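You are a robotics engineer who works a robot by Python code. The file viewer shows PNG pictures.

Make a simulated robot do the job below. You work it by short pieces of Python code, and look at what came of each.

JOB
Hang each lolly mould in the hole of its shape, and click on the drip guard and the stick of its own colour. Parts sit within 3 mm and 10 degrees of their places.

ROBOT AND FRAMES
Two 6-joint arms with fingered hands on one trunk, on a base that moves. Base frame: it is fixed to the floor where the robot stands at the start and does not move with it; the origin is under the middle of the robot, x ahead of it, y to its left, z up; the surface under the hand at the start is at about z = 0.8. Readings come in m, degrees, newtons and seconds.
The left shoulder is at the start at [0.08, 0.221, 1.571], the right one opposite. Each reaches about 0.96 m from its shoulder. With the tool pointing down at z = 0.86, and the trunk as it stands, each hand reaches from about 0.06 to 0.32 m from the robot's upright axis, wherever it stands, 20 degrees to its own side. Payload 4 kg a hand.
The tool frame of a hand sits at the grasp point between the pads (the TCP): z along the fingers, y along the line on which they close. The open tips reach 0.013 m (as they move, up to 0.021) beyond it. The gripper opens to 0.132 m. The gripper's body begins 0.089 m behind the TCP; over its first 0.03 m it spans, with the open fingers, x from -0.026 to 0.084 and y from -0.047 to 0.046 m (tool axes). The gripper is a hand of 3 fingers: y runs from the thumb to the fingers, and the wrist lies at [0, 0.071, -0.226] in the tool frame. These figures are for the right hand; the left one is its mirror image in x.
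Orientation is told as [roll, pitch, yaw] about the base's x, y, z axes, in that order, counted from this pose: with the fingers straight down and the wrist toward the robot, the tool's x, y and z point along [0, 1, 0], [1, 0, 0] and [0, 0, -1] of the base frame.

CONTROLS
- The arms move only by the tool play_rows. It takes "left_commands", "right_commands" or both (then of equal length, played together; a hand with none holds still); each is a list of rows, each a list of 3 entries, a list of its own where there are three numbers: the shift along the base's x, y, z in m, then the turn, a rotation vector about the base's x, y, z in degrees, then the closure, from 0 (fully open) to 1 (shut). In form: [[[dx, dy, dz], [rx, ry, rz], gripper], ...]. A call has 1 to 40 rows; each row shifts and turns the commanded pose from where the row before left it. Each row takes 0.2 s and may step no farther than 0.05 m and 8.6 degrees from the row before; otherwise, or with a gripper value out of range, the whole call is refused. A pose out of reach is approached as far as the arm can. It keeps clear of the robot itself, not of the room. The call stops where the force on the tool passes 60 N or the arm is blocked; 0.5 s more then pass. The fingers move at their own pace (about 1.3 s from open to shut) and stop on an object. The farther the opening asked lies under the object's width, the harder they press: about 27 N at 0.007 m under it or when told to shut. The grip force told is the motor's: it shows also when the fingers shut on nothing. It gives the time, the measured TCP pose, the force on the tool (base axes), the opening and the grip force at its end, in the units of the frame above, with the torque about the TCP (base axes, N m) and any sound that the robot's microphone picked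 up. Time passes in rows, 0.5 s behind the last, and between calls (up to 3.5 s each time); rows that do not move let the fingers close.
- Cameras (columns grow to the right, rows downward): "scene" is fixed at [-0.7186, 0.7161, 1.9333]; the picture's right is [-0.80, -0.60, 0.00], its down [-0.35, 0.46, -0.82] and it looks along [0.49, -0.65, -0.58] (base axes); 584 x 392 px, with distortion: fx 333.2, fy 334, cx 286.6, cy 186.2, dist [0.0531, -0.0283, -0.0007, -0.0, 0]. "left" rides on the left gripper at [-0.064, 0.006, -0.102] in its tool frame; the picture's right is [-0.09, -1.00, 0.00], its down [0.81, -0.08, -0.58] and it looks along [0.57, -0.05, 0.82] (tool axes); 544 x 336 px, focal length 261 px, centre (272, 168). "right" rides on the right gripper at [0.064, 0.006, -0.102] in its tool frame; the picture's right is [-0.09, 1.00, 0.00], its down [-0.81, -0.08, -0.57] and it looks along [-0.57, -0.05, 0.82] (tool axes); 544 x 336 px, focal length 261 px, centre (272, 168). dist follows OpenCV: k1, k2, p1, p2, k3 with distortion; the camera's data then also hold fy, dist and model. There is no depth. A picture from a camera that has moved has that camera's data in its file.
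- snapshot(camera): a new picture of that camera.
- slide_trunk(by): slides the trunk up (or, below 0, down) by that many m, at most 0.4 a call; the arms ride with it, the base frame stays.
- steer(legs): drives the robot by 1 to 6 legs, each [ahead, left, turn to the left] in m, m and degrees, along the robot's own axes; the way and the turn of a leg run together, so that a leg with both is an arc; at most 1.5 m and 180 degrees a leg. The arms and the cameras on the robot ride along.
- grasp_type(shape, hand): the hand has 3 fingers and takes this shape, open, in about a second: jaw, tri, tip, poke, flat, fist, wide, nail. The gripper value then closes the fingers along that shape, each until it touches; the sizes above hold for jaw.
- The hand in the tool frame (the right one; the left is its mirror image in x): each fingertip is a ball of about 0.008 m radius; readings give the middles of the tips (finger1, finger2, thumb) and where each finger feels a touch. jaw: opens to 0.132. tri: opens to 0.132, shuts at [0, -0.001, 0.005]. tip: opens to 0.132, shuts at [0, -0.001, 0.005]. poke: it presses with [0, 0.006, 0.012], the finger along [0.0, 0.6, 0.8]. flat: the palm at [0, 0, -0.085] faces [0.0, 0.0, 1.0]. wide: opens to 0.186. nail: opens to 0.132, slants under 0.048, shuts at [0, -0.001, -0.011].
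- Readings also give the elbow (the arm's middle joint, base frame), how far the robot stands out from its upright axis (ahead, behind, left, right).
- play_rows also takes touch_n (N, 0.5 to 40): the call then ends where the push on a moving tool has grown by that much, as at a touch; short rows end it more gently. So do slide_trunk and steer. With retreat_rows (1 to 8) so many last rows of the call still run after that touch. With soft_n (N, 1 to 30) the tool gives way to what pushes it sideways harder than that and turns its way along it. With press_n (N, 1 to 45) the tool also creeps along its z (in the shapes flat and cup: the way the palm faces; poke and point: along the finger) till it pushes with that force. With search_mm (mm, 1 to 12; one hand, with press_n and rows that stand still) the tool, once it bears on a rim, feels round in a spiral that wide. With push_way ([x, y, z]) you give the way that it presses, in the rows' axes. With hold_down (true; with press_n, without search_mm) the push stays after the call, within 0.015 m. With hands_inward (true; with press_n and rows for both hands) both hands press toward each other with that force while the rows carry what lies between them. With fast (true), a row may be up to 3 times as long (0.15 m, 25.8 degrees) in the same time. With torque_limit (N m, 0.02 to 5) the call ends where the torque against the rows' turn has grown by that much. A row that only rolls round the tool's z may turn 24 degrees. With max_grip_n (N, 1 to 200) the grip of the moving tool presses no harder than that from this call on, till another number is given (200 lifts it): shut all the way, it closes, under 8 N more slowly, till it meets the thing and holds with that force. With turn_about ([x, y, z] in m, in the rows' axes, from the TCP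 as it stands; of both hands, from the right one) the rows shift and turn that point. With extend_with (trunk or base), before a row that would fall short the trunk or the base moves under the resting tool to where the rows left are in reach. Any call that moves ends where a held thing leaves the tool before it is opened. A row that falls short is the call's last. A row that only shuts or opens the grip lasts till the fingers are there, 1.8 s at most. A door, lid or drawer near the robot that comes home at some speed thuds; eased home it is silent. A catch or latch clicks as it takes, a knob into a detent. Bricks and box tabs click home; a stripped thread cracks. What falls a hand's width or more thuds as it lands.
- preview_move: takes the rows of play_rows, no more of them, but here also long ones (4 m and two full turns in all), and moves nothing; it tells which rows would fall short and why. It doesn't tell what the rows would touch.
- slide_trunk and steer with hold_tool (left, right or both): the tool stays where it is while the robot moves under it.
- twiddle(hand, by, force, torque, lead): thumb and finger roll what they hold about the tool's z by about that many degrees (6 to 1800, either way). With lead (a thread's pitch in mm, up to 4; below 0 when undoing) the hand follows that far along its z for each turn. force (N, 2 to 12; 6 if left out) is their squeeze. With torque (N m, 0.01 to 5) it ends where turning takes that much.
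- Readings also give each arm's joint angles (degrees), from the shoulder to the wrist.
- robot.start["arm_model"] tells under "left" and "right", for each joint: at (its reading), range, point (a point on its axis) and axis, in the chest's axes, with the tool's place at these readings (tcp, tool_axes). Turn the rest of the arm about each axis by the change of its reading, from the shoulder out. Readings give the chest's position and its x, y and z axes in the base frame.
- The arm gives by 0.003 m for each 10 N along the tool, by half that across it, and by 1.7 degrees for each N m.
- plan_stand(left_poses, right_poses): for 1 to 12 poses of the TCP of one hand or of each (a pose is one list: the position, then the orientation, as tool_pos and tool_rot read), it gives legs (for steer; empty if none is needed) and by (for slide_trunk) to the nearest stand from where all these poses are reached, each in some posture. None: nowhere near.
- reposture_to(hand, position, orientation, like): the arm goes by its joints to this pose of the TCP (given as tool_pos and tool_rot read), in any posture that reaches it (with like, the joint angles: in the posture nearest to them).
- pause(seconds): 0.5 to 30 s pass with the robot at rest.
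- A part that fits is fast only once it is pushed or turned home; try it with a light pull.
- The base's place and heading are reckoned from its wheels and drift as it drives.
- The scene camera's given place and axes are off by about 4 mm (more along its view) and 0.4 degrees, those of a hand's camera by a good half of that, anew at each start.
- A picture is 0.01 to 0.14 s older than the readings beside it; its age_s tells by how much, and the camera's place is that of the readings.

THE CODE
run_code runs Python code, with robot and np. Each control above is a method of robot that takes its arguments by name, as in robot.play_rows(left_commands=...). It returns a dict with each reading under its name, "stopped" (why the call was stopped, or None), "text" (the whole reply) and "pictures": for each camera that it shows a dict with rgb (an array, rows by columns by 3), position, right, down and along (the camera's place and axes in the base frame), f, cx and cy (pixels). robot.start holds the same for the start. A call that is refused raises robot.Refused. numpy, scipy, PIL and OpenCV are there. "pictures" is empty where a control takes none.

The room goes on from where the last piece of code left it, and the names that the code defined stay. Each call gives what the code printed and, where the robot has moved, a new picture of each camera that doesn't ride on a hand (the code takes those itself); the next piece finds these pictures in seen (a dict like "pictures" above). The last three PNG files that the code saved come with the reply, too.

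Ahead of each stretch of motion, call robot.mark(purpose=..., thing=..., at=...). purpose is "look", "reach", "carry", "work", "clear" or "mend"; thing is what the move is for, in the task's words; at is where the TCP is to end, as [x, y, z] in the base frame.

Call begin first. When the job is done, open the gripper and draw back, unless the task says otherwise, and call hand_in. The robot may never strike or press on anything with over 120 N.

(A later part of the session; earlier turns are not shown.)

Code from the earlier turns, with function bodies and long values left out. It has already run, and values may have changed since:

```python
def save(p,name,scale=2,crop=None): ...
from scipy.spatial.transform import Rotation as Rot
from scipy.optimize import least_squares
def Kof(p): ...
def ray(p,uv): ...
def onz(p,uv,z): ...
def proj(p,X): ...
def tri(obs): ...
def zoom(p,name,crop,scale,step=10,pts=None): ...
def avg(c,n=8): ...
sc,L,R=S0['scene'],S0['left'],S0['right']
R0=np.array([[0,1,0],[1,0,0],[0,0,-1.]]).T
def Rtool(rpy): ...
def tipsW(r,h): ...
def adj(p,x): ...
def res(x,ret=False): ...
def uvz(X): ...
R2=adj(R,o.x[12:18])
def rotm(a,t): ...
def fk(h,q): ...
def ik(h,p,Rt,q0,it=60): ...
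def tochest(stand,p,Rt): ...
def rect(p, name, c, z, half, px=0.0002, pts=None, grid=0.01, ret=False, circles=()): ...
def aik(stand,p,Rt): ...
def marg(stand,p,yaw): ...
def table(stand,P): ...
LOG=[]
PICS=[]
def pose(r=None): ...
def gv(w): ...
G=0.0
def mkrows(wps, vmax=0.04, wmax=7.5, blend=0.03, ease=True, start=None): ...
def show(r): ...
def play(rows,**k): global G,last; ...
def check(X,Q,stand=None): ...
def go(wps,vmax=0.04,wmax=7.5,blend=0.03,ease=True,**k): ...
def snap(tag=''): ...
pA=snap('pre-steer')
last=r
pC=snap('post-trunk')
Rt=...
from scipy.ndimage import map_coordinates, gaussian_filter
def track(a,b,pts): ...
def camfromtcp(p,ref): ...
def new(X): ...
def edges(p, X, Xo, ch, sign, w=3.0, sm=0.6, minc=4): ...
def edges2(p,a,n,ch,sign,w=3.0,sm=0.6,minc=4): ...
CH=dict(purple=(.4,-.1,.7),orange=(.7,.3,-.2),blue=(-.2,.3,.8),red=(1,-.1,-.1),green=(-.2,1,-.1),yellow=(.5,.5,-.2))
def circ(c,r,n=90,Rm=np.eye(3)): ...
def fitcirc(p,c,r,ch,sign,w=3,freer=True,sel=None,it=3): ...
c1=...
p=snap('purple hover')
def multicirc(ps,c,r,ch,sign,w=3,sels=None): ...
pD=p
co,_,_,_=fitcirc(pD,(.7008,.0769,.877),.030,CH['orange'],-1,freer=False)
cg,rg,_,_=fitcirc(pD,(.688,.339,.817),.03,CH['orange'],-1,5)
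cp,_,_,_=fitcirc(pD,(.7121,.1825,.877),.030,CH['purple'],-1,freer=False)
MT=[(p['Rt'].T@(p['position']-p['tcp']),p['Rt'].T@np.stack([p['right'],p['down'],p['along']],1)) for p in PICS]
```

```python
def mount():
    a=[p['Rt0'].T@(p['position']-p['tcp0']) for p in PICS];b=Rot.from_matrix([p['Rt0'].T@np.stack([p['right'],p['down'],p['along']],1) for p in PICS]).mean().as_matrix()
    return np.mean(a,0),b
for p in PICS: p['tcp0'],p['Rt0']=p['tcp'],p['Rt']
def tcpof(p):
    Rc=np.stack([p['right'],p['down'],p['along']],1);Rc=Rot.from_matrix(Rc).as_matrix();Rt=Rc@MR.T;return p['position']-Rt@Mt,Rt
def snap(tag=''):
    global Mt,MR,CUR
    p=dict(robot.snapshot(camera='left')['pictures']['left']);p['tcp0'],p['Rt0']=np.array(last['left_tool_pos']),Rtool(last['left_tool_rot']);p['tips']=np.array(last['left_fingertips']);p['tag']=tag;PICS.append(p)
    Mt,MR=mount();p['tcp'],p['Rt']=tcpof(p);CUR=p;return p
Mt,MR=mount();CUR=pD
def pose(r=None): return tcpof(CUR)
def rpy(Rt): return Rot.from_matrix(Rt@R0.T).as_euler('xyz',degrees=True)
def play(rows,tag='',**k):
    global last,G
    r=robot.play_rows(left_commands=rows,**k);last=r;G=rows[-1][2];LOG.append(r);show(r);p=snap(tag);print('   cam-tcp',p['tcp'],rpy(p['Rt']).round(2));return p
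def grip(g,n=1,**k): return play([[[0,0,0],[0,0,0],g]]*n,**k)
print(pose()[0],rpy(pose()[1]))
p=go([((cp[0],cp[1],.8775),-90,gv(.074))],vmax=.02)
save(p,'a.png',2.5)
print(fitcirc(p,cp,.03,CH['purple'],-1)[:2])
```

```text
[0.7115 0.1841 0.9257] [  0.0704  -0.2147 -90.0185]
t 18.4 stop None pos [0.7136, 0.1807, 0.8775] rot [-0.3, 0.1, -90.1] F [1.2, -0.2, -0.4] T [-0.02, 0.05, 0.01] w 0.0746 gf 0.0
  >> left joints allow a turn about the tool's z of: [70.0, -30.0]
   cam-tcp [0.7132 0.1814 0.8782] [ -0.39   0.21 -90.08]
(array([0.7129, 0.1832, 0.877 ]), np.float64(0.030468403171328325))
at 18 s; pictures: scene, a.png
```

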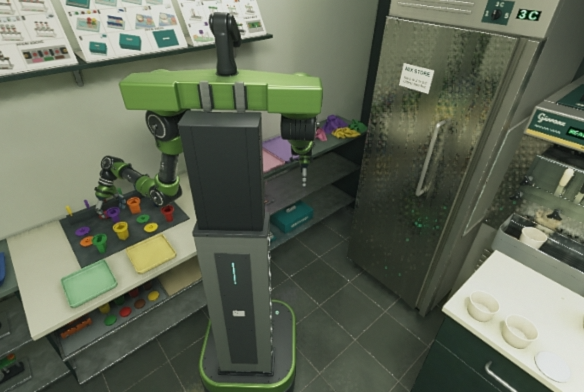

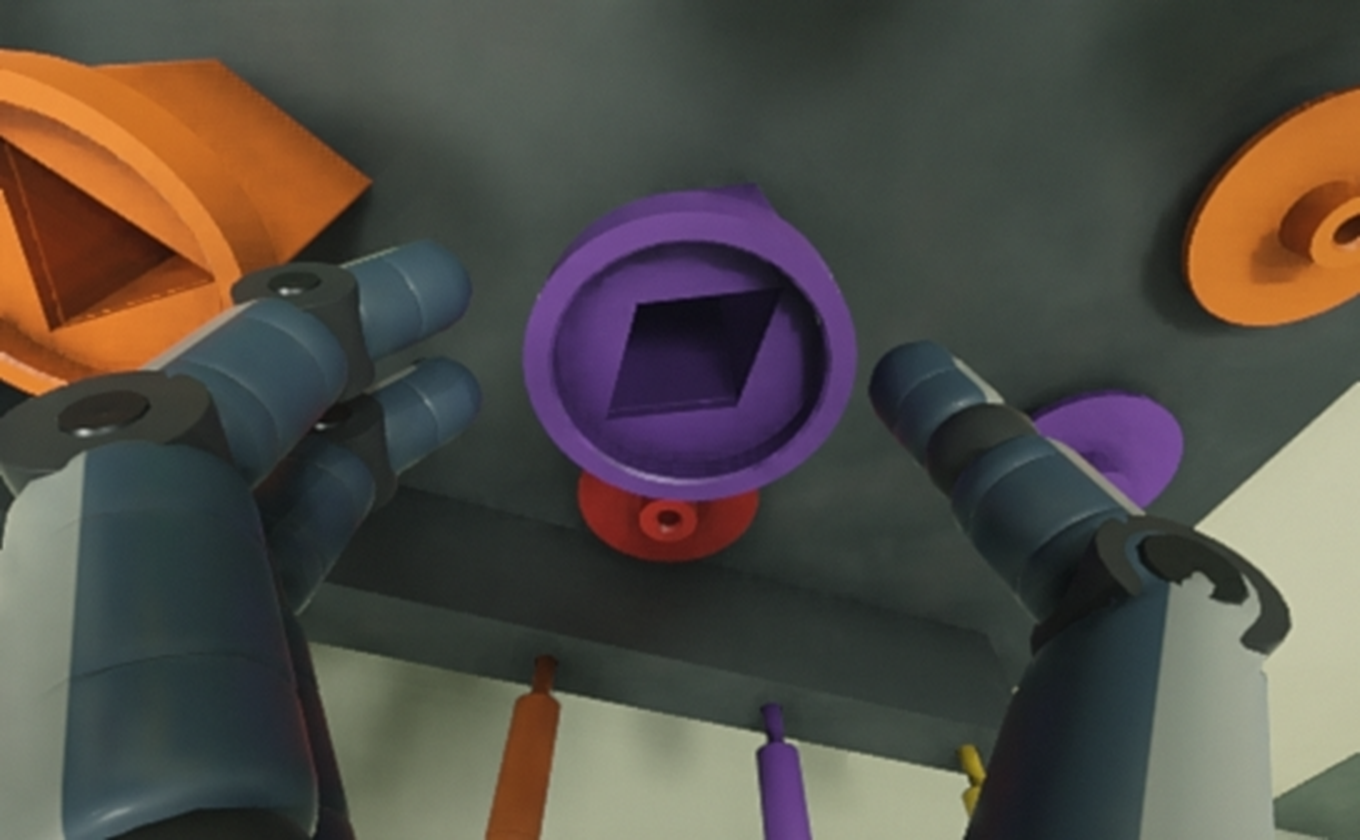

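```python
def delta(p=None,r=None):
    p0,Ra=pose();Rb=Ra if r is None else Rtool([0,0,r]) if np.isscalar(r) else r
    return ([0,0,0] if p is None else (np.array(p)-p0).tolist()),np.degrees(Rot.from_matrix(Rb@Ra.T).as_rotvec()).tolist()
d,w_=delta((.7121,.1829,.8782),-90)
pE=p
p=play([[d,w_,gv(.068)],[[0,0,0],[0,0,0],gv(.064)],[[0,0,0],[0,0,0],1.0]],max_grip_n=12,tag='grip purple')
print(last['text'])
save(p,'a.png',2.5)
```

```text
t 20.2 stop None pos [0.7118, 0.182, 0.8774] rot [0.3, 0.1, -90.1] F [-0.8, 0.1, 0.4] T [0.05, 0.0, -0.01] w 0.0514 gf 11.7
  >> left joints allow a turn about the tool's z of: [70.0, -30.0]
   cam-tcp [0.7101 0.1831 0.8784] [  0.26   0.17 -90.03]
time: 20.2
left_tool_pos: [0.7118, 0.182, 0.8774]
left_tool_rot: [0.3, 0.1, -90.1]
left_contact_force: [-0.8, 0.1, 0.4]
left_mean force: [0.05, -0.19, 0.2]
left_wrist_torque: [0.05, 0.0, -0.01]
left_width: 0.0514
left_finger_force: 11.7
left_shape: jaw
left_fingertips: [[-0.0121, 0.0339, 0.0053], [0.012, 0.0341, 0.0051], [0.0, -0.0336, 0.003]]
left_touch: [[-0.0098, 0.0285, 0.005], [0.0073, 0.0299, 0.0058], [-0.0011, -0.0285, 0.0052]]
left_joint angles: [59.2, 13.2, 0.0, 86.4, -40.1, -95.3, -97.9]
left_elbow: [0.3638, 0.0991, 1.0885]
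right_tool_pos: [0.1323, -0.6315, 0.856]
right_tool_rot: [0.0, 0.1, -56.6]
right_contact_force: [0.1, 0.1, -0.1]
right_mean force: [0.2, -0.02, -0.1]
right_wrist_torque: [0.0, -0.02, 0.01]
right_width: 0.132
right_finger_force: 0.0
right_shape: jaw
right_fingertips: [[0.012, 0.0739, 0.0043], [-0.0118, 0.0739, 0.0051], [-0.0001, -0.0741, 0.0043]]
right_joint angles: [4.5, 45.1, 0.0, 30.5, -3.2, -115.5, -4.9]
right_elbow: [0.0134, -0.4075, 1.2063]
left joints allow a turn about the tool's z of: [70.0, -30.0]
trunk travel left (down, up): [-0.694, 0.146]
robot x, y, heading: [0.0125, 0.0343, -56.7]
stands out: [0.753, 0.29, 0.711, 0.311]
chest position: [0.0161, 0.0355, 1.4417]
chest axes: [[0.5498, -0.8353, -0.0026], [0.8353, 0.5499, -0.0008], [0.0021, -0.0017, 1.0]]
at 20 s; pictures: scene, a.png
```

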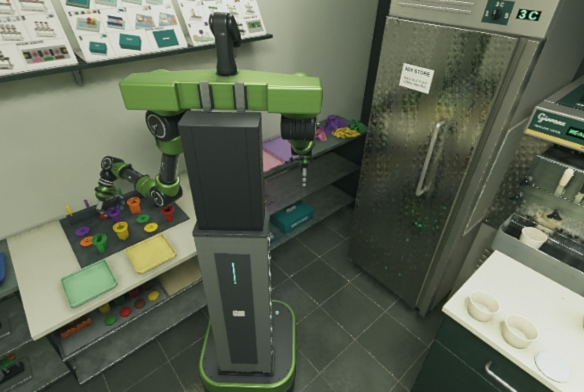

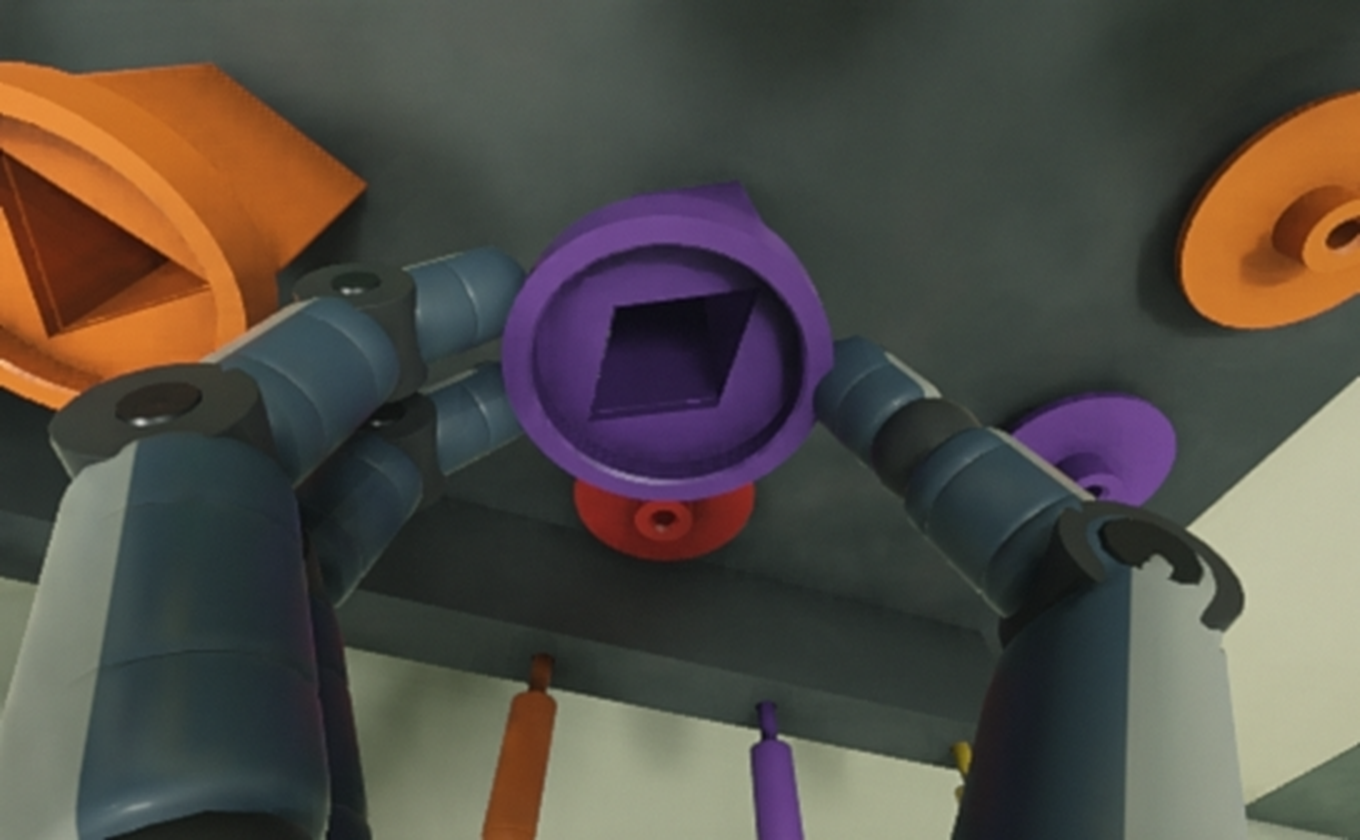

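```python
def poly(name):
    # unit description: vertices (mm) of the cavity at the recess floor, angle 0 = first vertex / long axis
    if name=='dia': return np.array([[22.1,0],[0,14.6],[-22.1,0],[0,-14.6]])/1000
    if name=='tri': return circ((0,0,0),.0217,3)[:,:2]
    if name=='hex': return circ((0,0,0),.0170,6)[:,:2]
    if name=='sq': return np.array([[1,1],[-1,1],[-1,-1],[1,-1]])*.0140
    if name=='rect': return np.array([[1,1],[-1,1],[-1,-1],[1,-1]])*[.021,.009]
    if name=='circ': return circ((0,0,0),.0155,16)[:,:2]
def polypts(Vx,z,n=12,m_=.12):
    X=[];N=[];T=[]
    for a,b in zip(Vx,np.roll(Vx,-1,0)):
        t=(b-a)/np.linalg.norm(b-a)
        for s in np.linspace(m_,1-m_,n): X.append([*(a+(b-a)*s),z]);N.append([t[1],-t[0],0]);T.append([t[0],t[1],0])
    return np.array(X),np.array(N),np.array(T)
def circpts(r,z,n=90):
    N=circ((0,0,0),1,n);return N*r+[0,0,z],N,np.stack([-N[:,1],N[:,0],N[:,2]],1)
def fitmodel(p,parts,c,Rm,free,ws=(4,2.5,1.5,1.5),prior=None):
    # parts: list of (X,N,T,ch,sign,group,selector); every group gets its own free offset along N when group is not None
    c=np.array(c,float);groups=sorted({q[5] for q in parts if q[5]});off=np.zeros(len(groups))
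    for w in ws:
        D=[]
        for X,N,T,ch,sg,g,sel in parts:
            o_=off[groups.index(g)] if g else 0
            Xw=(X+N*o_)@Rm.T+c;a=proj(p,Xw);t=proj(p,Xw+1e-4*T@Rm.T)-a;n=np.stack([t[:,1],-t[:,0]],1);n/=np.linalg.norm(n,axis=1,keepdims=True)
            n*=np.sign(((proj(p,Xw+1e-4*N@Rm.T)-a)*n).sum(1))[:,None]
            e,ok=edges2(p,a,n,ch,sg,w,minc=2.5)
            if sel is not None: ok&=sel(Xw,N@Rm.T,a)
            D.append((X[ok],N[ok],n[ok],e[ok],g))
        def unpack(x):
            y=np.zeros(6);y[free]=x[:len(free)];return c+y[:3],Rot.from_rotvec(y[3:]*20).as_matrix()@Rm,off+x[len(free):]
        def f(x):
            c2,R2_,of=unpack(x)
            return np.concatenate([((proj(p,(X+N*(of[groups.index(g)] if g else 0))@R2_.T+c2).reshape(-1,2)-e)*n).sum(1) for X,N,n,e,g in D if len(X)])
        s=least_squares(f,np.zeros(len(free)+len(groups)),loss='cauchy',f_scale=.25,x_scale=.001)
        c,Rm,off=unpack(s.x)
    inl=np.abs(s.fun)<.6
    pts=np.vstack([d[3] for d in D])
    return dict(c=c,R=Rm,off=dict(zip(groups,(off*1000).round(2))),n=int(inl.sum()),N=len(inl),sd=round(float(s.fun[inl].std()),2),pts=pts[inl],ang=Rot.from_matrix(Rm).as_euler('ZYX',degrees=True)[::-1],tilt=np.degrees(Rm[:2,2]),D=D)
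def pr(f,t=''): print(t,f['c'],'yaw %.2f'%f['ang'][2],'tilt',f['tilt'].round(2),f['off'],f['n'],'/',f['N'],f['sd'])
SHAPE=dict(purple='dia',orange='tri',blue='hex',red='circ')
def fitmould(p,col,c,Rm,free=[0,1,2,3,4,5],ws=(4,2.5,1.5,1.5),shape=None):
    ch=CH[col];sh=shape or SHAPE[col]
    if np.isscalar(Rm): Rm=rotm([0,0,1],np.radians(Rm))
    near=lambda X,N,a:((p['position']-X)*N).sum(1)>0.004
    far=lambda X,N,a:((p['position']-X)*N).sum(1)<0.0
    parts=[(*circpts(.030,0),ch,-1,None,None),(*circpts(.030,-.011),ch,-1,None,lambda X,N,a:((p['position']-X)*N).sum(1)>0.02),(*circpts(.0249,0),ch,1,'in',lambda X,N,a:((p['position']-X)*N).sum(1)>-0.05),(*polypts(poly(sh),-.007,12 if sh!='circ' else 3),ch,1,'cav',None)]
    return fitmodel(p,parts,c,Rm,free,ws)
pF=p
for q in (pC,pD,pE):
    pr(fitmould(q,'purple',cp,136));pr(fitmould(q,'purple',cp,136,[0,1,2,5]))
f=fitmould(pF,'purple',cp+[-.002,-.002,0],136,ws=(7,4,2,1.5,1.5));pr(f)
zoom(pF,'a.png',(185,60,350,215),7,10,f['pts'])
p=snap();print(p['position']-pF['position'])
```

```text
[0.7121 0.1821 0.877 ] yaw 135.65 tilt [-0.5   0.23] {'cav': np.float64(-0.15), 'in': np.float64(0.3)} 195 / 204 0.16
 [0.7121 0.182  0.8772] yaw 135.78 tilt [0. 0.] {'cav': np.float64(-0.15), 'in': np.float64(0.33)} 197 / 207 0.16
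 [0.7118 0.1827 0.8774] yaw 135.62 tilt [-0.27  0.31] {'cav': np.float64(-0.03), 'in': np.float64(0.36)} 201 / 209 0.2
 [0.7118 0.1826 0.8775] yaw 135.76 tilt [0. 0.] {'cav': np.float64(-0.03), 'in': np.float64(0.39)} 199 / 209 0.19
 [0.7119 0.183  0.8786] yaw 135.68 tilt [0.11 0.04] {'cav': np.float64(0.04), 'in': np.float64(0.45)} 187 / 194 0.18
 [0.712  0.183  0.8786] yaw 135.65 tilt [0. 0.] {'cav': np.float64(0.04), 'in': np.float64(0.43)} 183 / 192 0.17
 [0.7095 0.181  0.8787] yaw 136.77 tilt [-0.06  0.11] {'cav': np.float64(0.02), 'in': np.float64(0.45)} 177 / 184 0.18
[0. 0. 0.]
at 20 s; pictures: a.png
```

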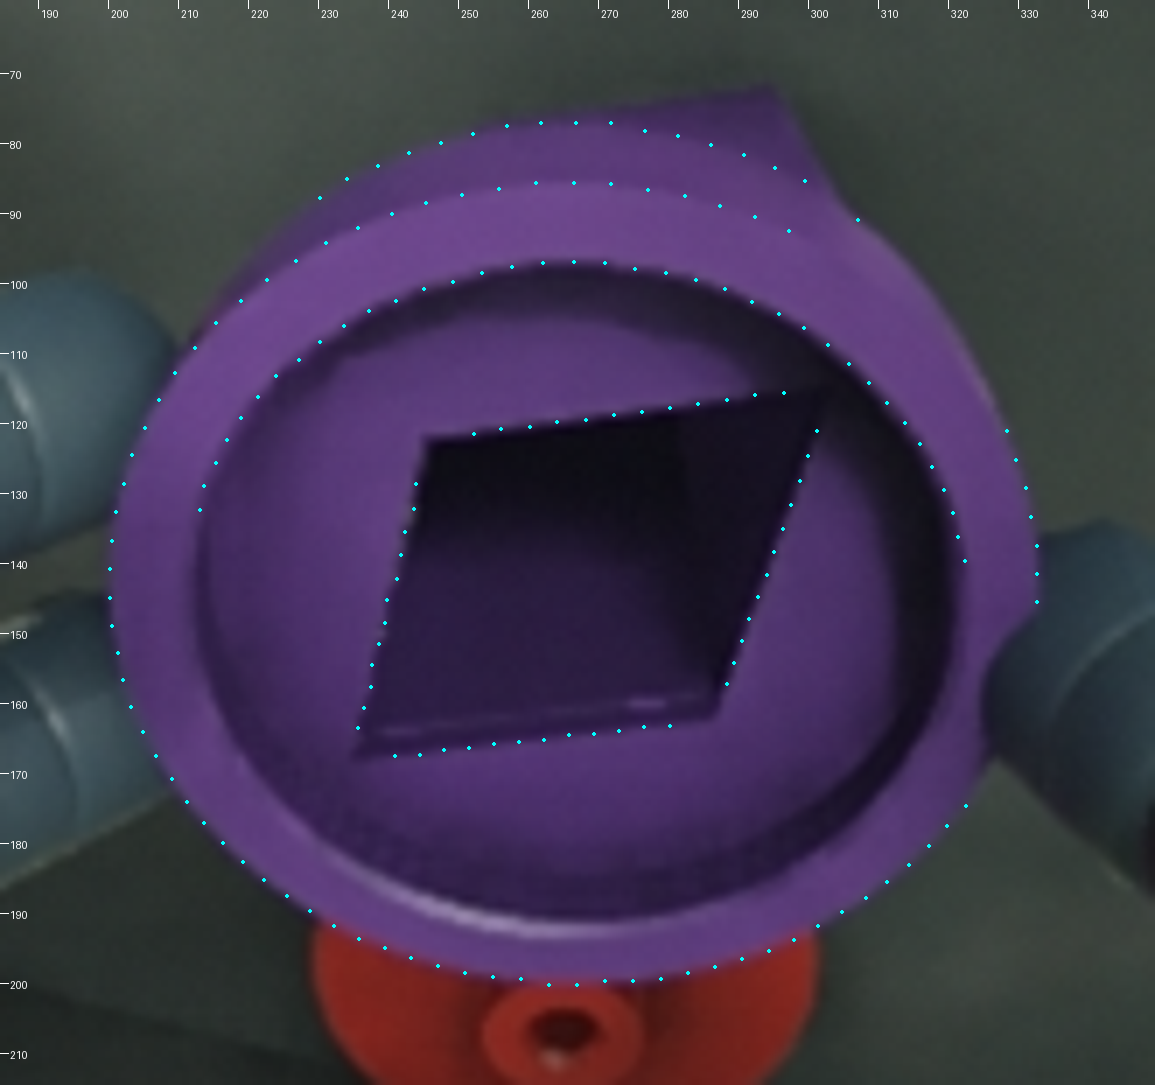

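```python
HOLE0=dict(circ=(0.549,-0.241),rect=(0.6252,-0.2577),tri=(0.5326,-0.3173),hex=(0.6086,-0.334),sq=(0.5158,-0.3931),dia=(0.5918,-0.4099))
HOLE={k:new((*v,.888)) for k,v in HOLE0.items()};print(HOLE)
def inhand(p,f):
    t,Rt=tcpof(p);return Rt.T@(f['c']-t),Rt.T@f['R']
HP=inhand(pF,f);print(HP)
robot.mark(purpose='carry',thing='purple lolly mould',at=[*HOLE['dia'][:2],.9])
t0=pose()[0]
p=go([((t0[0],t0[1],.99),-93,1),((.635,-.19,1.0),-128,1)],blend=.025,tag='rack1')
pR1=p;save(p,'a.png',2.5)
t,Rt=pose();f=fitmould(p,'purple',t+Rt@HP[0],Rt@HP[1]);pr(f);print(inhand(p,f))
```

```text
{'circ': array([ 0.5385, -0.2641,  0.888 ]), 'rect': array([ 0.614 , -0.2836,  0.888 ]), 'tri': array([ 0.5193, -0.3397,  0.888 ]), 'hex': array([ 0.5946, -0.3593,  0.888 ]), 'sq': array([ 0.4996, -0.4148,  0.888 ]), 'dia': array([ 0.5749, -0.4345,  0.888 ])}
(array([-0.0008,  0.0019, -0.0005]), array([[-0.7291, -0.6844,  0.0035],
       [-0.6845,  0.729 , -0.0046],
       [ 0.0006, -0.0057, -1.    ]]))
Traceback (most recent call last):
  File "code22", line 9, in <module>
    p=go([((t0[0],t0[1],.99),-93,1),((.635,-.19,1.0),-128,1)],blend=.025,tag='rack1')
  File "code11", line 47, in go
    assert w>1.0,('joint margin',w)
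           ^^^^^
AssertionError: ('joint margin', np.float64(0.5952644465328518))
at 20 s; pictures: none, as the robot has not moved
```

```python
for wp in ([((t0[0],t0[1],.985),-100,1),((.635,-.19,.99),-145,1)],[((t0[0],t0[1],.985),-105,1),((.64,-.19,.99),-148,1)]):
    rows,X,Q=mkrows(wp,blend=.025);print(len(rows),check(X,Q),check(X[-1:],Q[-1:]))
p=go([((t0[0],t0[1],.985),-102,1),((.635,-.19,.99),-146,1)],blend=.025,tag='rack1')
pR1=p;save(p,'a.png',2.5)
t,Rt=pose();f=fitmould(p,'purple',t+Rt@HP[0],Rt@HP[1]);pr(f);print(inhand(p,f))
```

```text
14 9.612019296575042 11.349134495093182
14 11.828741170416563 13.364291174750761
t 23.6 stop None pos [0.6343, -0.1909, 0.9915] rot [0.0, -0.3, -146.0] F [-0.2, -1.1, -0.4] T [0.01, 0.0, -0.01] w 0.0512 gf 11.8
  >> left joints allow a turn about the tool's z of: [60.0, -20.0]
   cam-tcp [ 0.6332 -0.1903  0.9907] [  -0.09   -0.28 -145.92]
 [ 0.6303 -0.189   0.9934] yaw 80.25 tilt [-0.24  1.76] {'cav': np.float64(-0.36), 'in': np.float64(-0.88)} 136 / 151 0.23
(array([-0.0028,  0.0017, -0.0027]), array([[-0.7211, -0.6922, -0.0295],
       [-0.6922,  0.7216, -0.0088],
       [ 0.0274,  0.014 , -0.9995]]))
at 24 s; pictures: scene, a.png
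```

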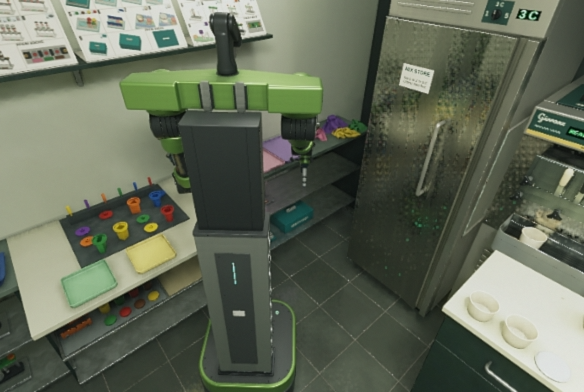

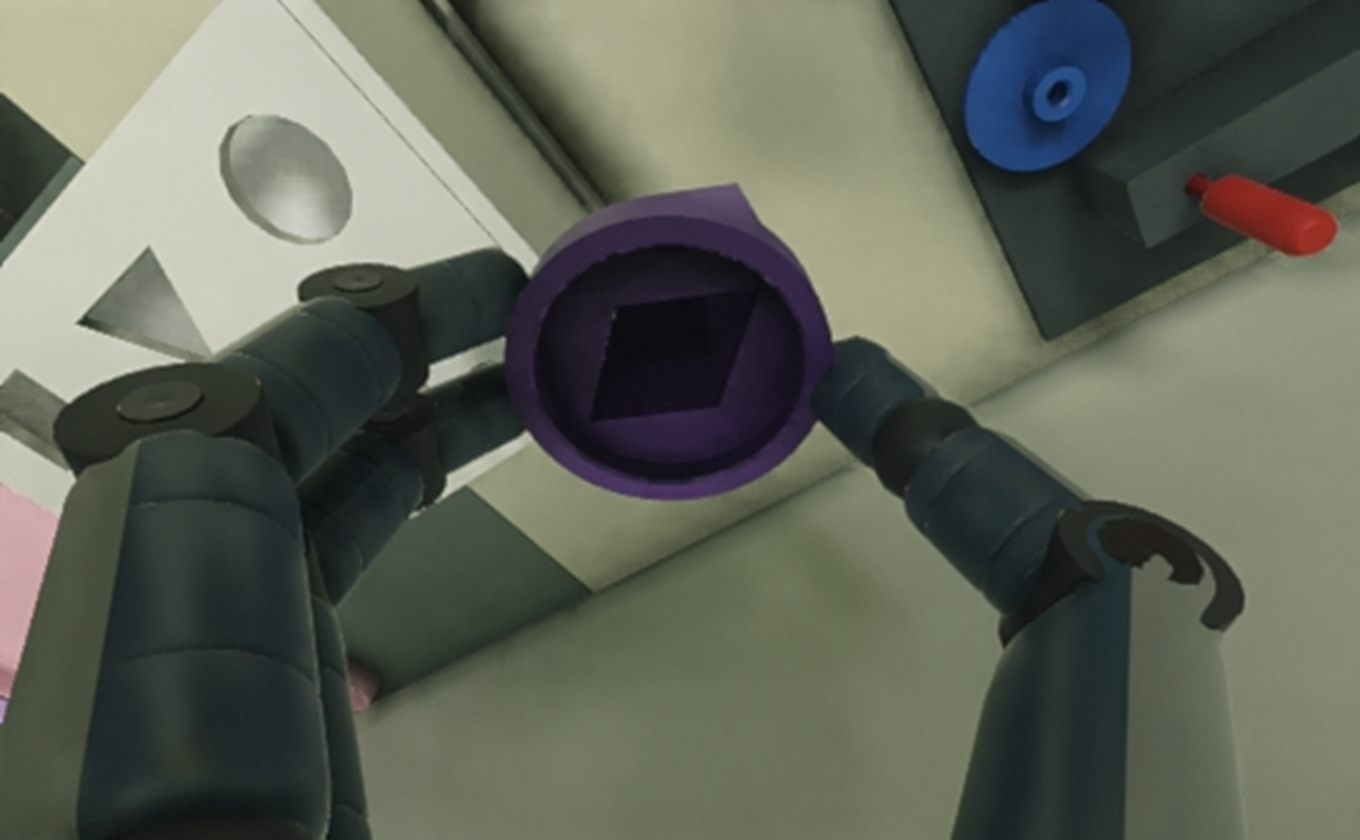

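```python
_gc={}
def edges2(p,a,n,ch,sign,w=3.0,sm=0.6,minc=4):
    key=id(p['rgb'])
    if key not in _gc: _gc[key]=(p['rgb'],[__import__('scipy.ndimage').ndimage.spline_filter(gaussian_filter(p['rgb'][...,i].astype(float),sm),3) for i in range(3)])
    g=_gc[key][1]
    s=np.arange(-w-1,w+1.01,.25);Pt=a[:,None]+n[:,None]*s[None,:,None]
    v=np.stack([map_coordinates(x,[Pt[...,1],Pt[...,0]],order=3,mode='nearest',prefilter=False) for x in g],-1);dv=np.gradient(v,.25,axis=1)
    d=(dv@np.array(ch,float))*sign if sign else np.linalg.norm(dv,axis=-1)/1.4
    k=d[:,4:-4].argmax(1)+4;i=np.arange(len(a));y0,y1,y2=d[i,k-1],d[i,k],d[i,k+1]
    off=s[k]+.25*np.clip(.5*(y0-y2)/(y0-2*y1+y2-1e-9),-1,1)
    e=a+n*off[:,None];ok=(y1>minc)&(k>4)&(k<len(s)-5)&(e[:,0]>1)&(e[:,0]<542)&(e[:,1]>1)&(e[:,1]<334)
    return e,ok
def fitmould(p,col,c,Rm,free=[0,1,2,3,4,5],ws=(3,2,1.5,1.5),shape=None):
    ch=CH[col];sh=shape or SHAPE[col]
    if np.isscalar(Rm): Rm=rotm([0,0,1],np.radians(Rm))
    dd=lambda X,N:((p['position']-X)*N).sum(1)
    parts=[(*circpts(.030,0),ch,0,None,lambda X,N,a:(dd(X,N)>0.015)|(dd(X,N)<-0.002)),(*circpts(.030,-.011),ch,0,None,lambda X,N,a:dd(X,N)>0.015),(*circpts(.0252,0),ch,1,'in',lambda X,N,a:dd(X,N)>-0.02),(*polypts(poly(sh),-.007,12 if sh!='circ' else 3),ch,1,'cav',None)]
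    return fitmodel(p,parts,c,Rm,free,ws)
for q in (pF,pR1):
    t,Rt=tcpof(q);f=fitmould(q,'purple',t+Rt@HP[0],Rt@HP[1]);pr(f);print(inhand(q,f)[0],np.degrees(inhand(q,f)[1][:2,2]))
# rack model in its own frame (x=u toward wall, y=v), origin at the middle, nominal scale
def rackpolys(s=1.0):
    t=.0483/np.sqrt(3)
    Pp=dict(circ=circ((0,0,0),.0196,16)[:,:2],rect=np.array([[1,1],[-1,1],[-1,-1],[1,-1]])*[.0125,.0246],tri=circ((0,0,0),t,3)[:,:2],hex=circ((0,0,0),.021,6)[:,:2]@rotm([0,0,1],np.pi/2)[:2,:2].T,sq=np.array([[1,1],[-1,1],[-1,-1],[1,-1]])*.0174,dia=np.array([[.0185,0],[0,.0279],[-.0185,0],[0,-.0279]]))
    return {k:(v+np.array(CELL[k])*.078)*s for k,v in Pp.items()}
CELL=dict(circ=(-.5,1),rect=(.5,1),tri=(-.5,0),hex=(.5,0),sq=(-.5,-1),dia=(.5,-1))
def rackparts(names,s=1.0,sel=None):
    return [(*polypts(rackpolys(s)[k],0,10 if k!='circ' else 3),(.33,.33,.33),1,k,sel) for k in names]
c0=np.mean([(*v,.888) for v in HOLE0.values()],0)
f=fitmodel(R2,rackparts(CELL),c0,rotm([0,0,1],np.radians(-12.5)),[0,1,2,3,4,5],(2,1.5,1.5));pr(f)
zoom(R2,'a.png',(120,10,320,250),5,10,f['pts'])
f=fitmodel(pR1,rackparts(['circ','tri']),new(c0),rotm([0,0,1],np.radians(-14.7)),[0,1,2,5],(6,4,2,1.5));pr(f)
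zoom(pR1,'b.png',(0,0,220,220),5,10,f['pts'])
```

```text
[0.7096 0.181  0.8786] yaw 136.78 tilt [-0.04  0.09] {'cav': np.float64(0.03), 'in': np.float64(0.17)} 177 / 182 0.16
[-0.001   0.002  -0.0003] [ 0.238  -0.2438]
 [ 0.6316 -0.1907  0.9901] yaw 80.75 tilt [0.74 0.6 ] {'cav': np.float64(0.12), 'in': np.float64(-0.11)} 166 / 185 0.21
[-0.0006  0.0016  0.0006] [-0.1717 -0.6692]
 [ 0.5705 -0.3259  0.8879] yaw -12.31 tilt [-0.16  0.17] {'circ': np.float64(0.1), 'dia': np.float64(0.04), 'hex': np.float64(0.1), 'rect': np.float64(0.07), 'sq': np.float64(0.15), 'tri': np.float64(0.16)} 239 / 245 0.15
 [ 0.5518 -0.3468  0.8867] yaw -15.03 tilt [0. 0.] {'circ': np.float64(0.06), 'tri': np.float64(0.12)} 75 / 75 0.13
at 24 s; pictures: a.png, b.png
```

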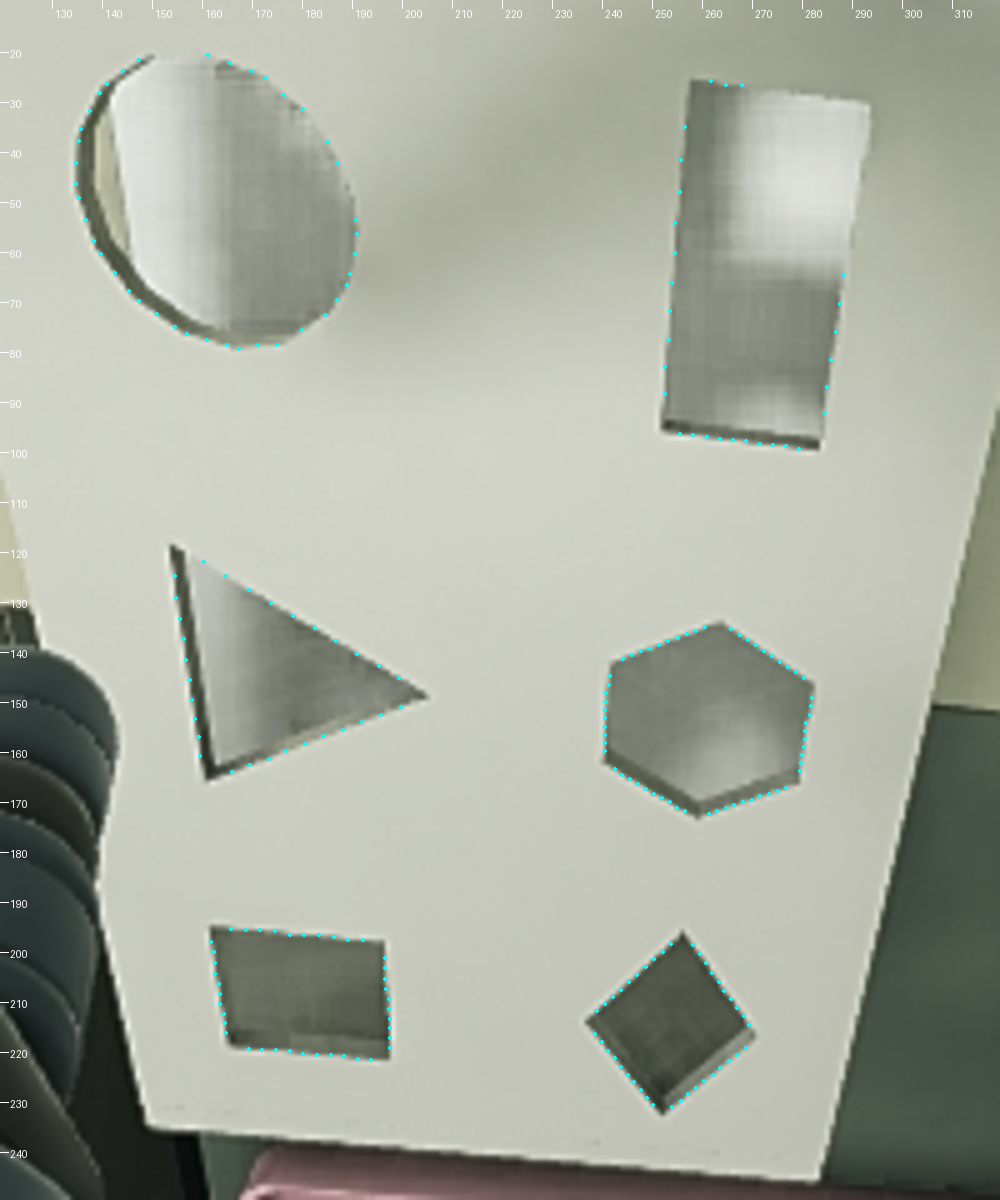

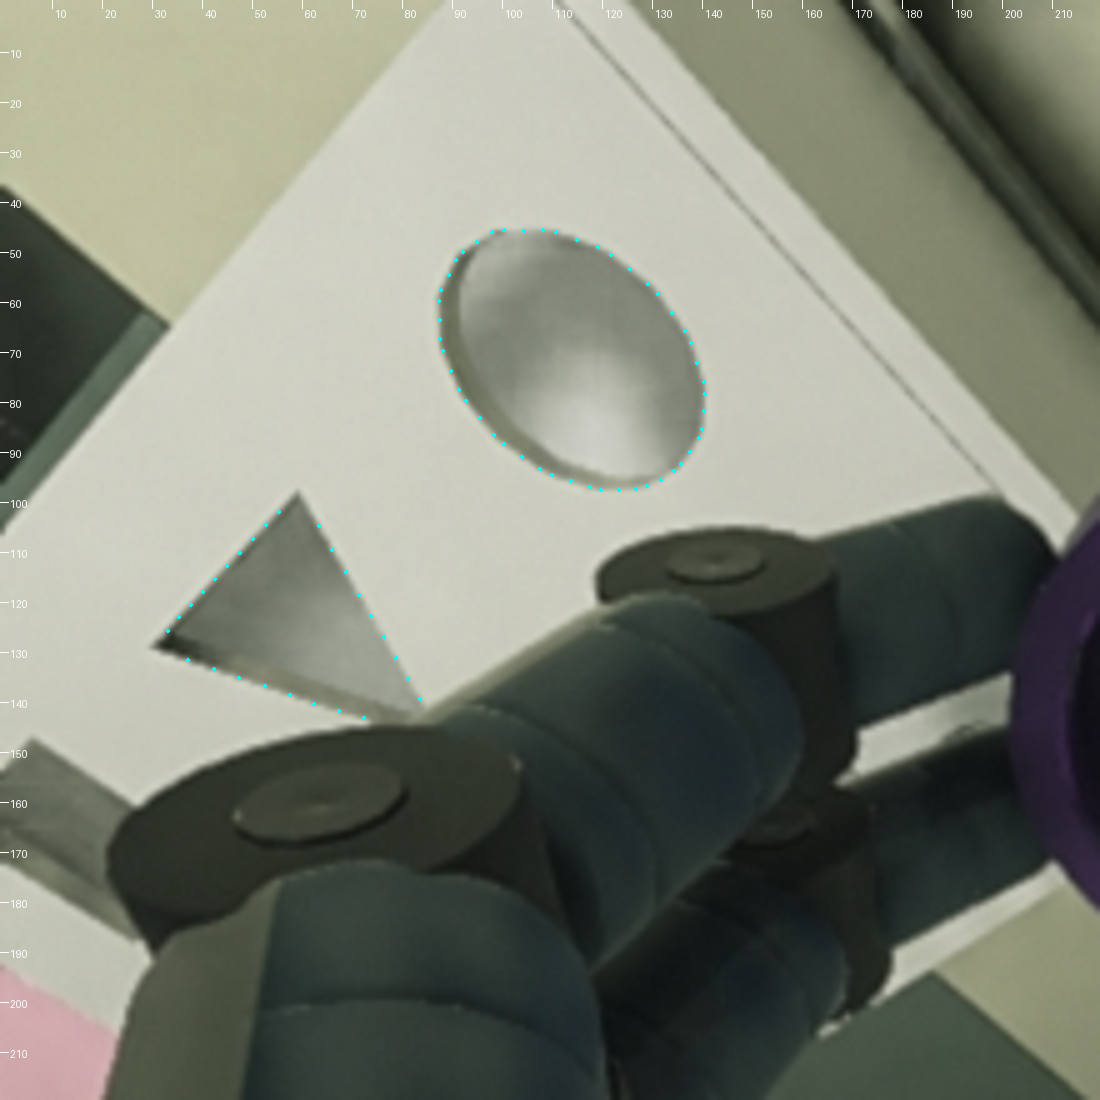

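```python
RK=dict(c=f['c'].copy(),yaw=f['ang'][2],s=1.0)
def hole(k): return RK['c']+rotm([0,0,1],np.radians(RK['yaw']))@np.r_[np.array(CELL[k])*.078*RK['s'],0]
HANG=dict(dia=90,rect=90,sq=0,tri=0,hex=90,circ=0)
def toolfor(HP,c,yaw):
    Rm=rotm([0,0,1],np.radians(yaw));Rt=Rm@HP[1].T;return np.array(c)-Rt@HP[0],Rt
tp,Rt=toolfor(HP,hole('dia')+[0,0,.074+.016],RK['yaw']+90);print(tp,rpy(Rt))
p=go([(tp,Rt,1)],tag='over dia');pR2=p
save(p,'a.png',2.5)
```

```text
[ 0.5712 -0.4321  0.9762] [   0.1998    0.2637 -151.8403]
t 26.5 stop None pos [0.5738, -0.4338, 0.974] rot [0.6, 0.4, -151.8] F [-0.1, 0.5, -1.4] T [0.0, 0.03, -0.02] w 0.0511 gf 11.8
  >> left joints allow a turn about the tool's z of: [80.0, -60.0]
   cam-tcp [ 0.5723 -0.4342  0.9727] [   0.64    0.47 -151.84]
at 26 s; pictures: scene, a.png
```

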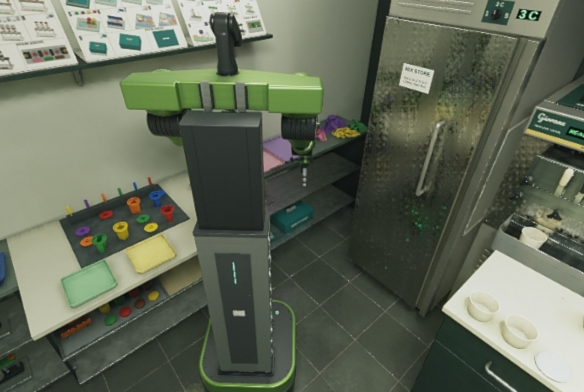

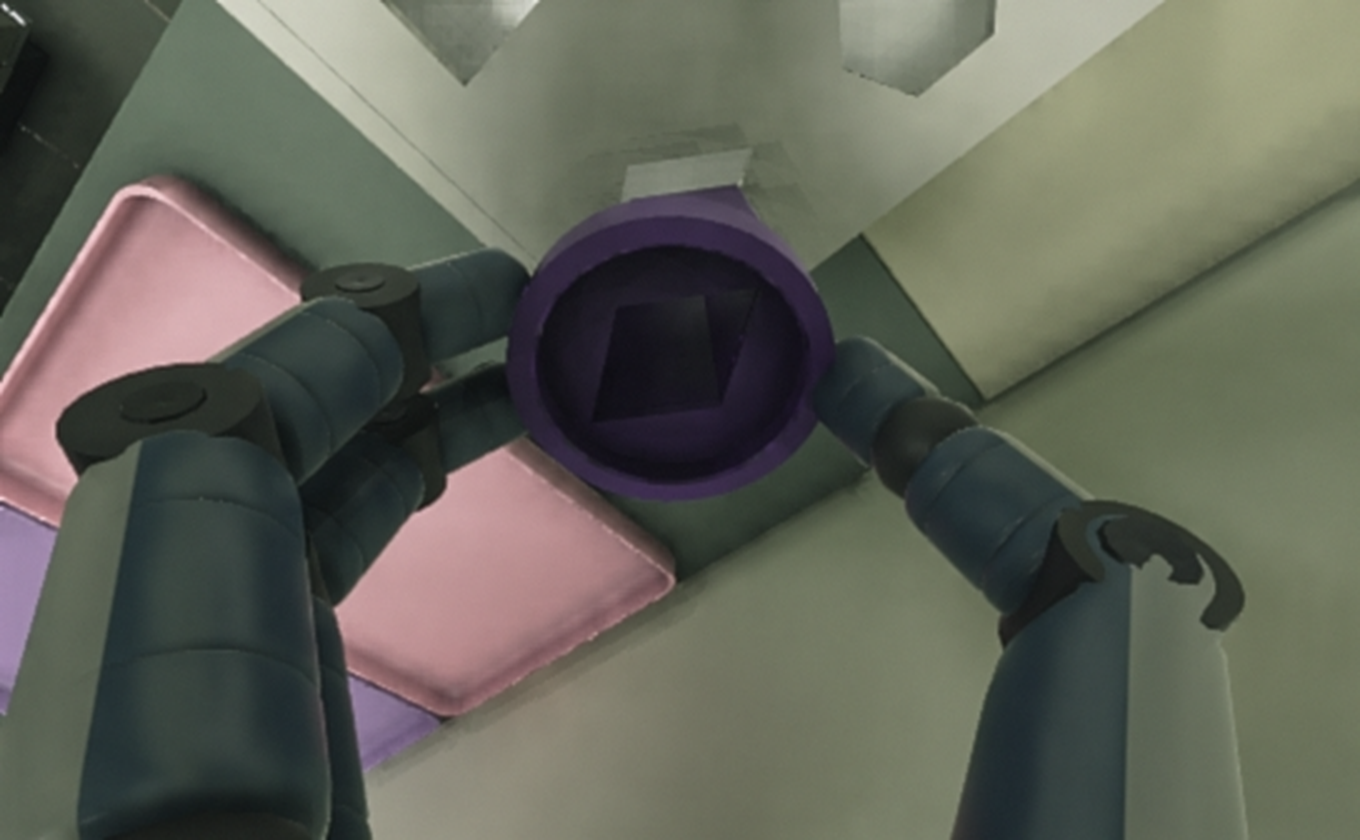

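```python
def vis_mask(p,holding=True):
    # True where the picture is free of fingers and of the held flange
    def sel(X,N,a):
        ok=np.ones(len(a),bool)
        if holding: ok&=(a[:,1]<70)|((a[:,1]<100)&(np.abs(a[:,0]-268)>70))|((a[:,1]<135)&((a[:,0]<110)|(a[:,0]>340)))|(a[:,0]>500)
        return ok
    return sel
def fitrack(p,names,ws=(5,3,2,1.5),free=[0,1,2,5],sel=None,sign=0):
    parts=[(*polypts(rackpolys(RK['s'])[k],0,12 if k!='circ' else 3),(.33,.33,.33),sign,None,sel or vis_mask(p)) for k in names]
    return fitmodel(p,parts,RK['c'],rotm([0,0,1],np.radians(RK['yaw'])),free,ws)
f=fitrack(p,['dia','hex','sq']);pr(f)
f1=fitrack(pR1,['circ','tri','sq'],sel=lambda X,N,a:(a[:,1]<140)|((a[:,0]<22)&(a[:,1]<185)));pr(f1)
t,Rt=pose();fm=fitmould(p,'purple',t+Rt@HP[0],Rt@HP[1]);pr(fm);print(inhand(p,fm)[0])
print('bottom',fm['c']-fm['R'][:,2]*.074,'by HP',t+Rt@(HP[0]-HP[1][:,2]*.074))
print('hole',f['c']+f['R']@np.r_[np.array(CELL['dia'])*.078,0])
zoom(p,'a.png',(140,0,410,110),5,10,f['pts'])
rect(p,'b.png',hole('dia'),f['c'][2],.04,.0001)
```

```text
[ 0.5527 -0.3471  0.889 ] yaw -14.99 tilt [0. 0.] {} 52 / 69 0.2
 [ 0.5516 -0.3469  0.8865] yaw -15.07 tilt [0. 0.] {} 93 / 94 0.13
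 [ 0.5708 -0.4343  0.9721] yaw 74.73 tilt [0.23 1.15] {'cav': np.float64(0.1), 'in': np.float64(-0.08)} 152 / 174 0.23
[-0.0007  0.0014  0.0006]
bottom [ 0.5705 -0.4358  0.8981] by HP [ 0.5708 -0.4347  0.8991]
hole [ 0.5702 -0.4326  0.889 ]
at 26 s; pictures: a.png, b.png
```

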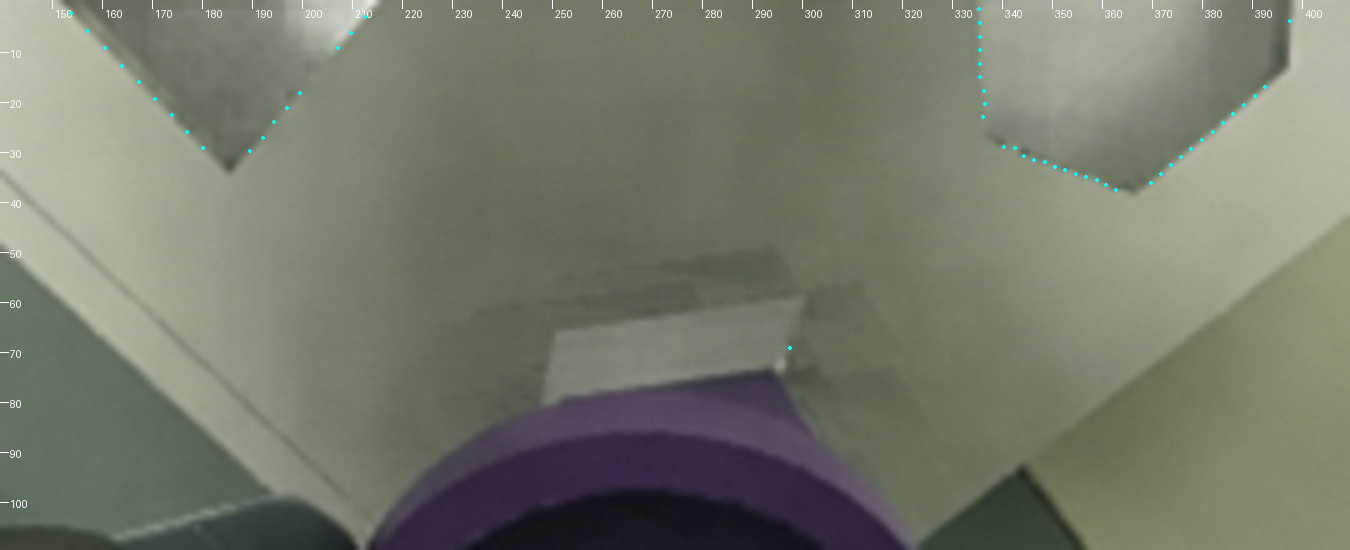

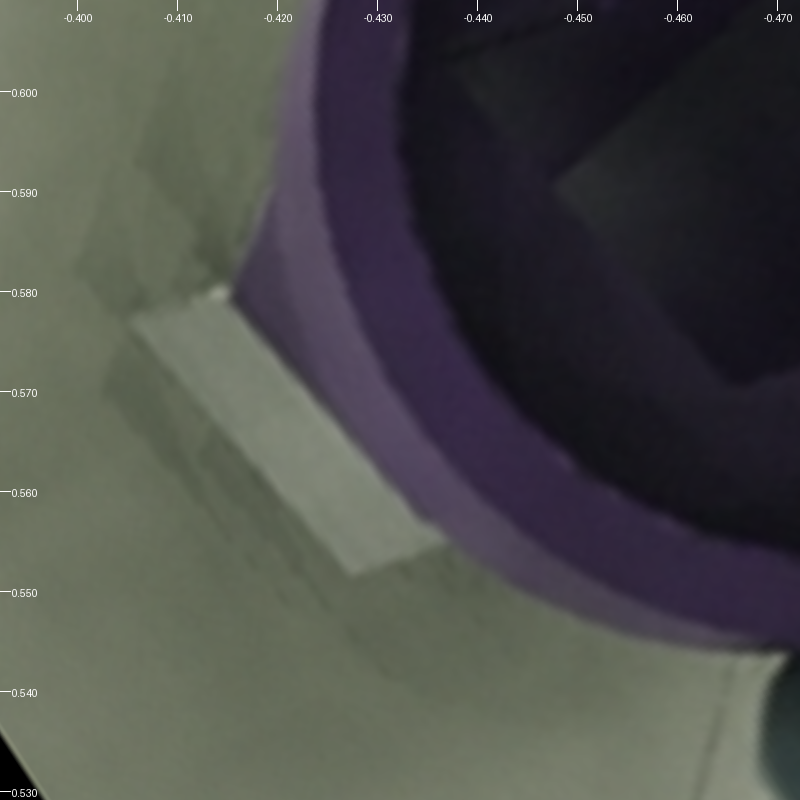

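```python
RK.update(c=np.array([.5524,-.3469,.8885]),yaw=-15.0)
HP=(np.array([-.0008,.0017,0.0]),HP[1])
def where(p,HP,depth=.074):
    t,Rt=tcpof(p);c=t+Rt@HP[0];Rm=Rt@HP[1];return c,c-Rm[:,2]*depth,np.degrees(np.arctan2(Rm[1,0],Rm[0,0]))
tp,Rt=toolfor(HP,hole('dia')+[0,0,.074+.004],RK['yaw']+90)
p=go([(tp,Rt,1)],vmax=.004,ease=False,touch_n=3)
print(where(p,HP),hole('dia'))
f=fitrack(p,['dia','hex','sq']);pr(f)
zoom(p,'a.png',(140,0,410,210),5,10,f['pts'])
```

```text
t 27.3 stop None pos [0.5736, -0.4317, 0.9679] rot [0.1, 0.3, -151.8] F [0.3, 0.2, -0.6] T [0.0, 0.01, 0.0] w 0.051 gf 12.3
  >> left joints allow a turn about the tool's z of: [80.0, -60.0]
   cam-tcp [ 0.5741 -0.4317  0.9671] [   0.11    0.29 -151.8 ]
(array([ 0.5722, -0.4318,  0.967 ]), array([ 0.5722, -0.4317,  0.893 ]), np.float64(75.01124750062544)) [ 0.5699 -0.4323  0.8885]
 [ 0.553  -0.3468  0.8886] yaw -14.93 tilt [0. 0.] {} 54 / 70 0.22
at 27 s; pictures: scene, a.png
```

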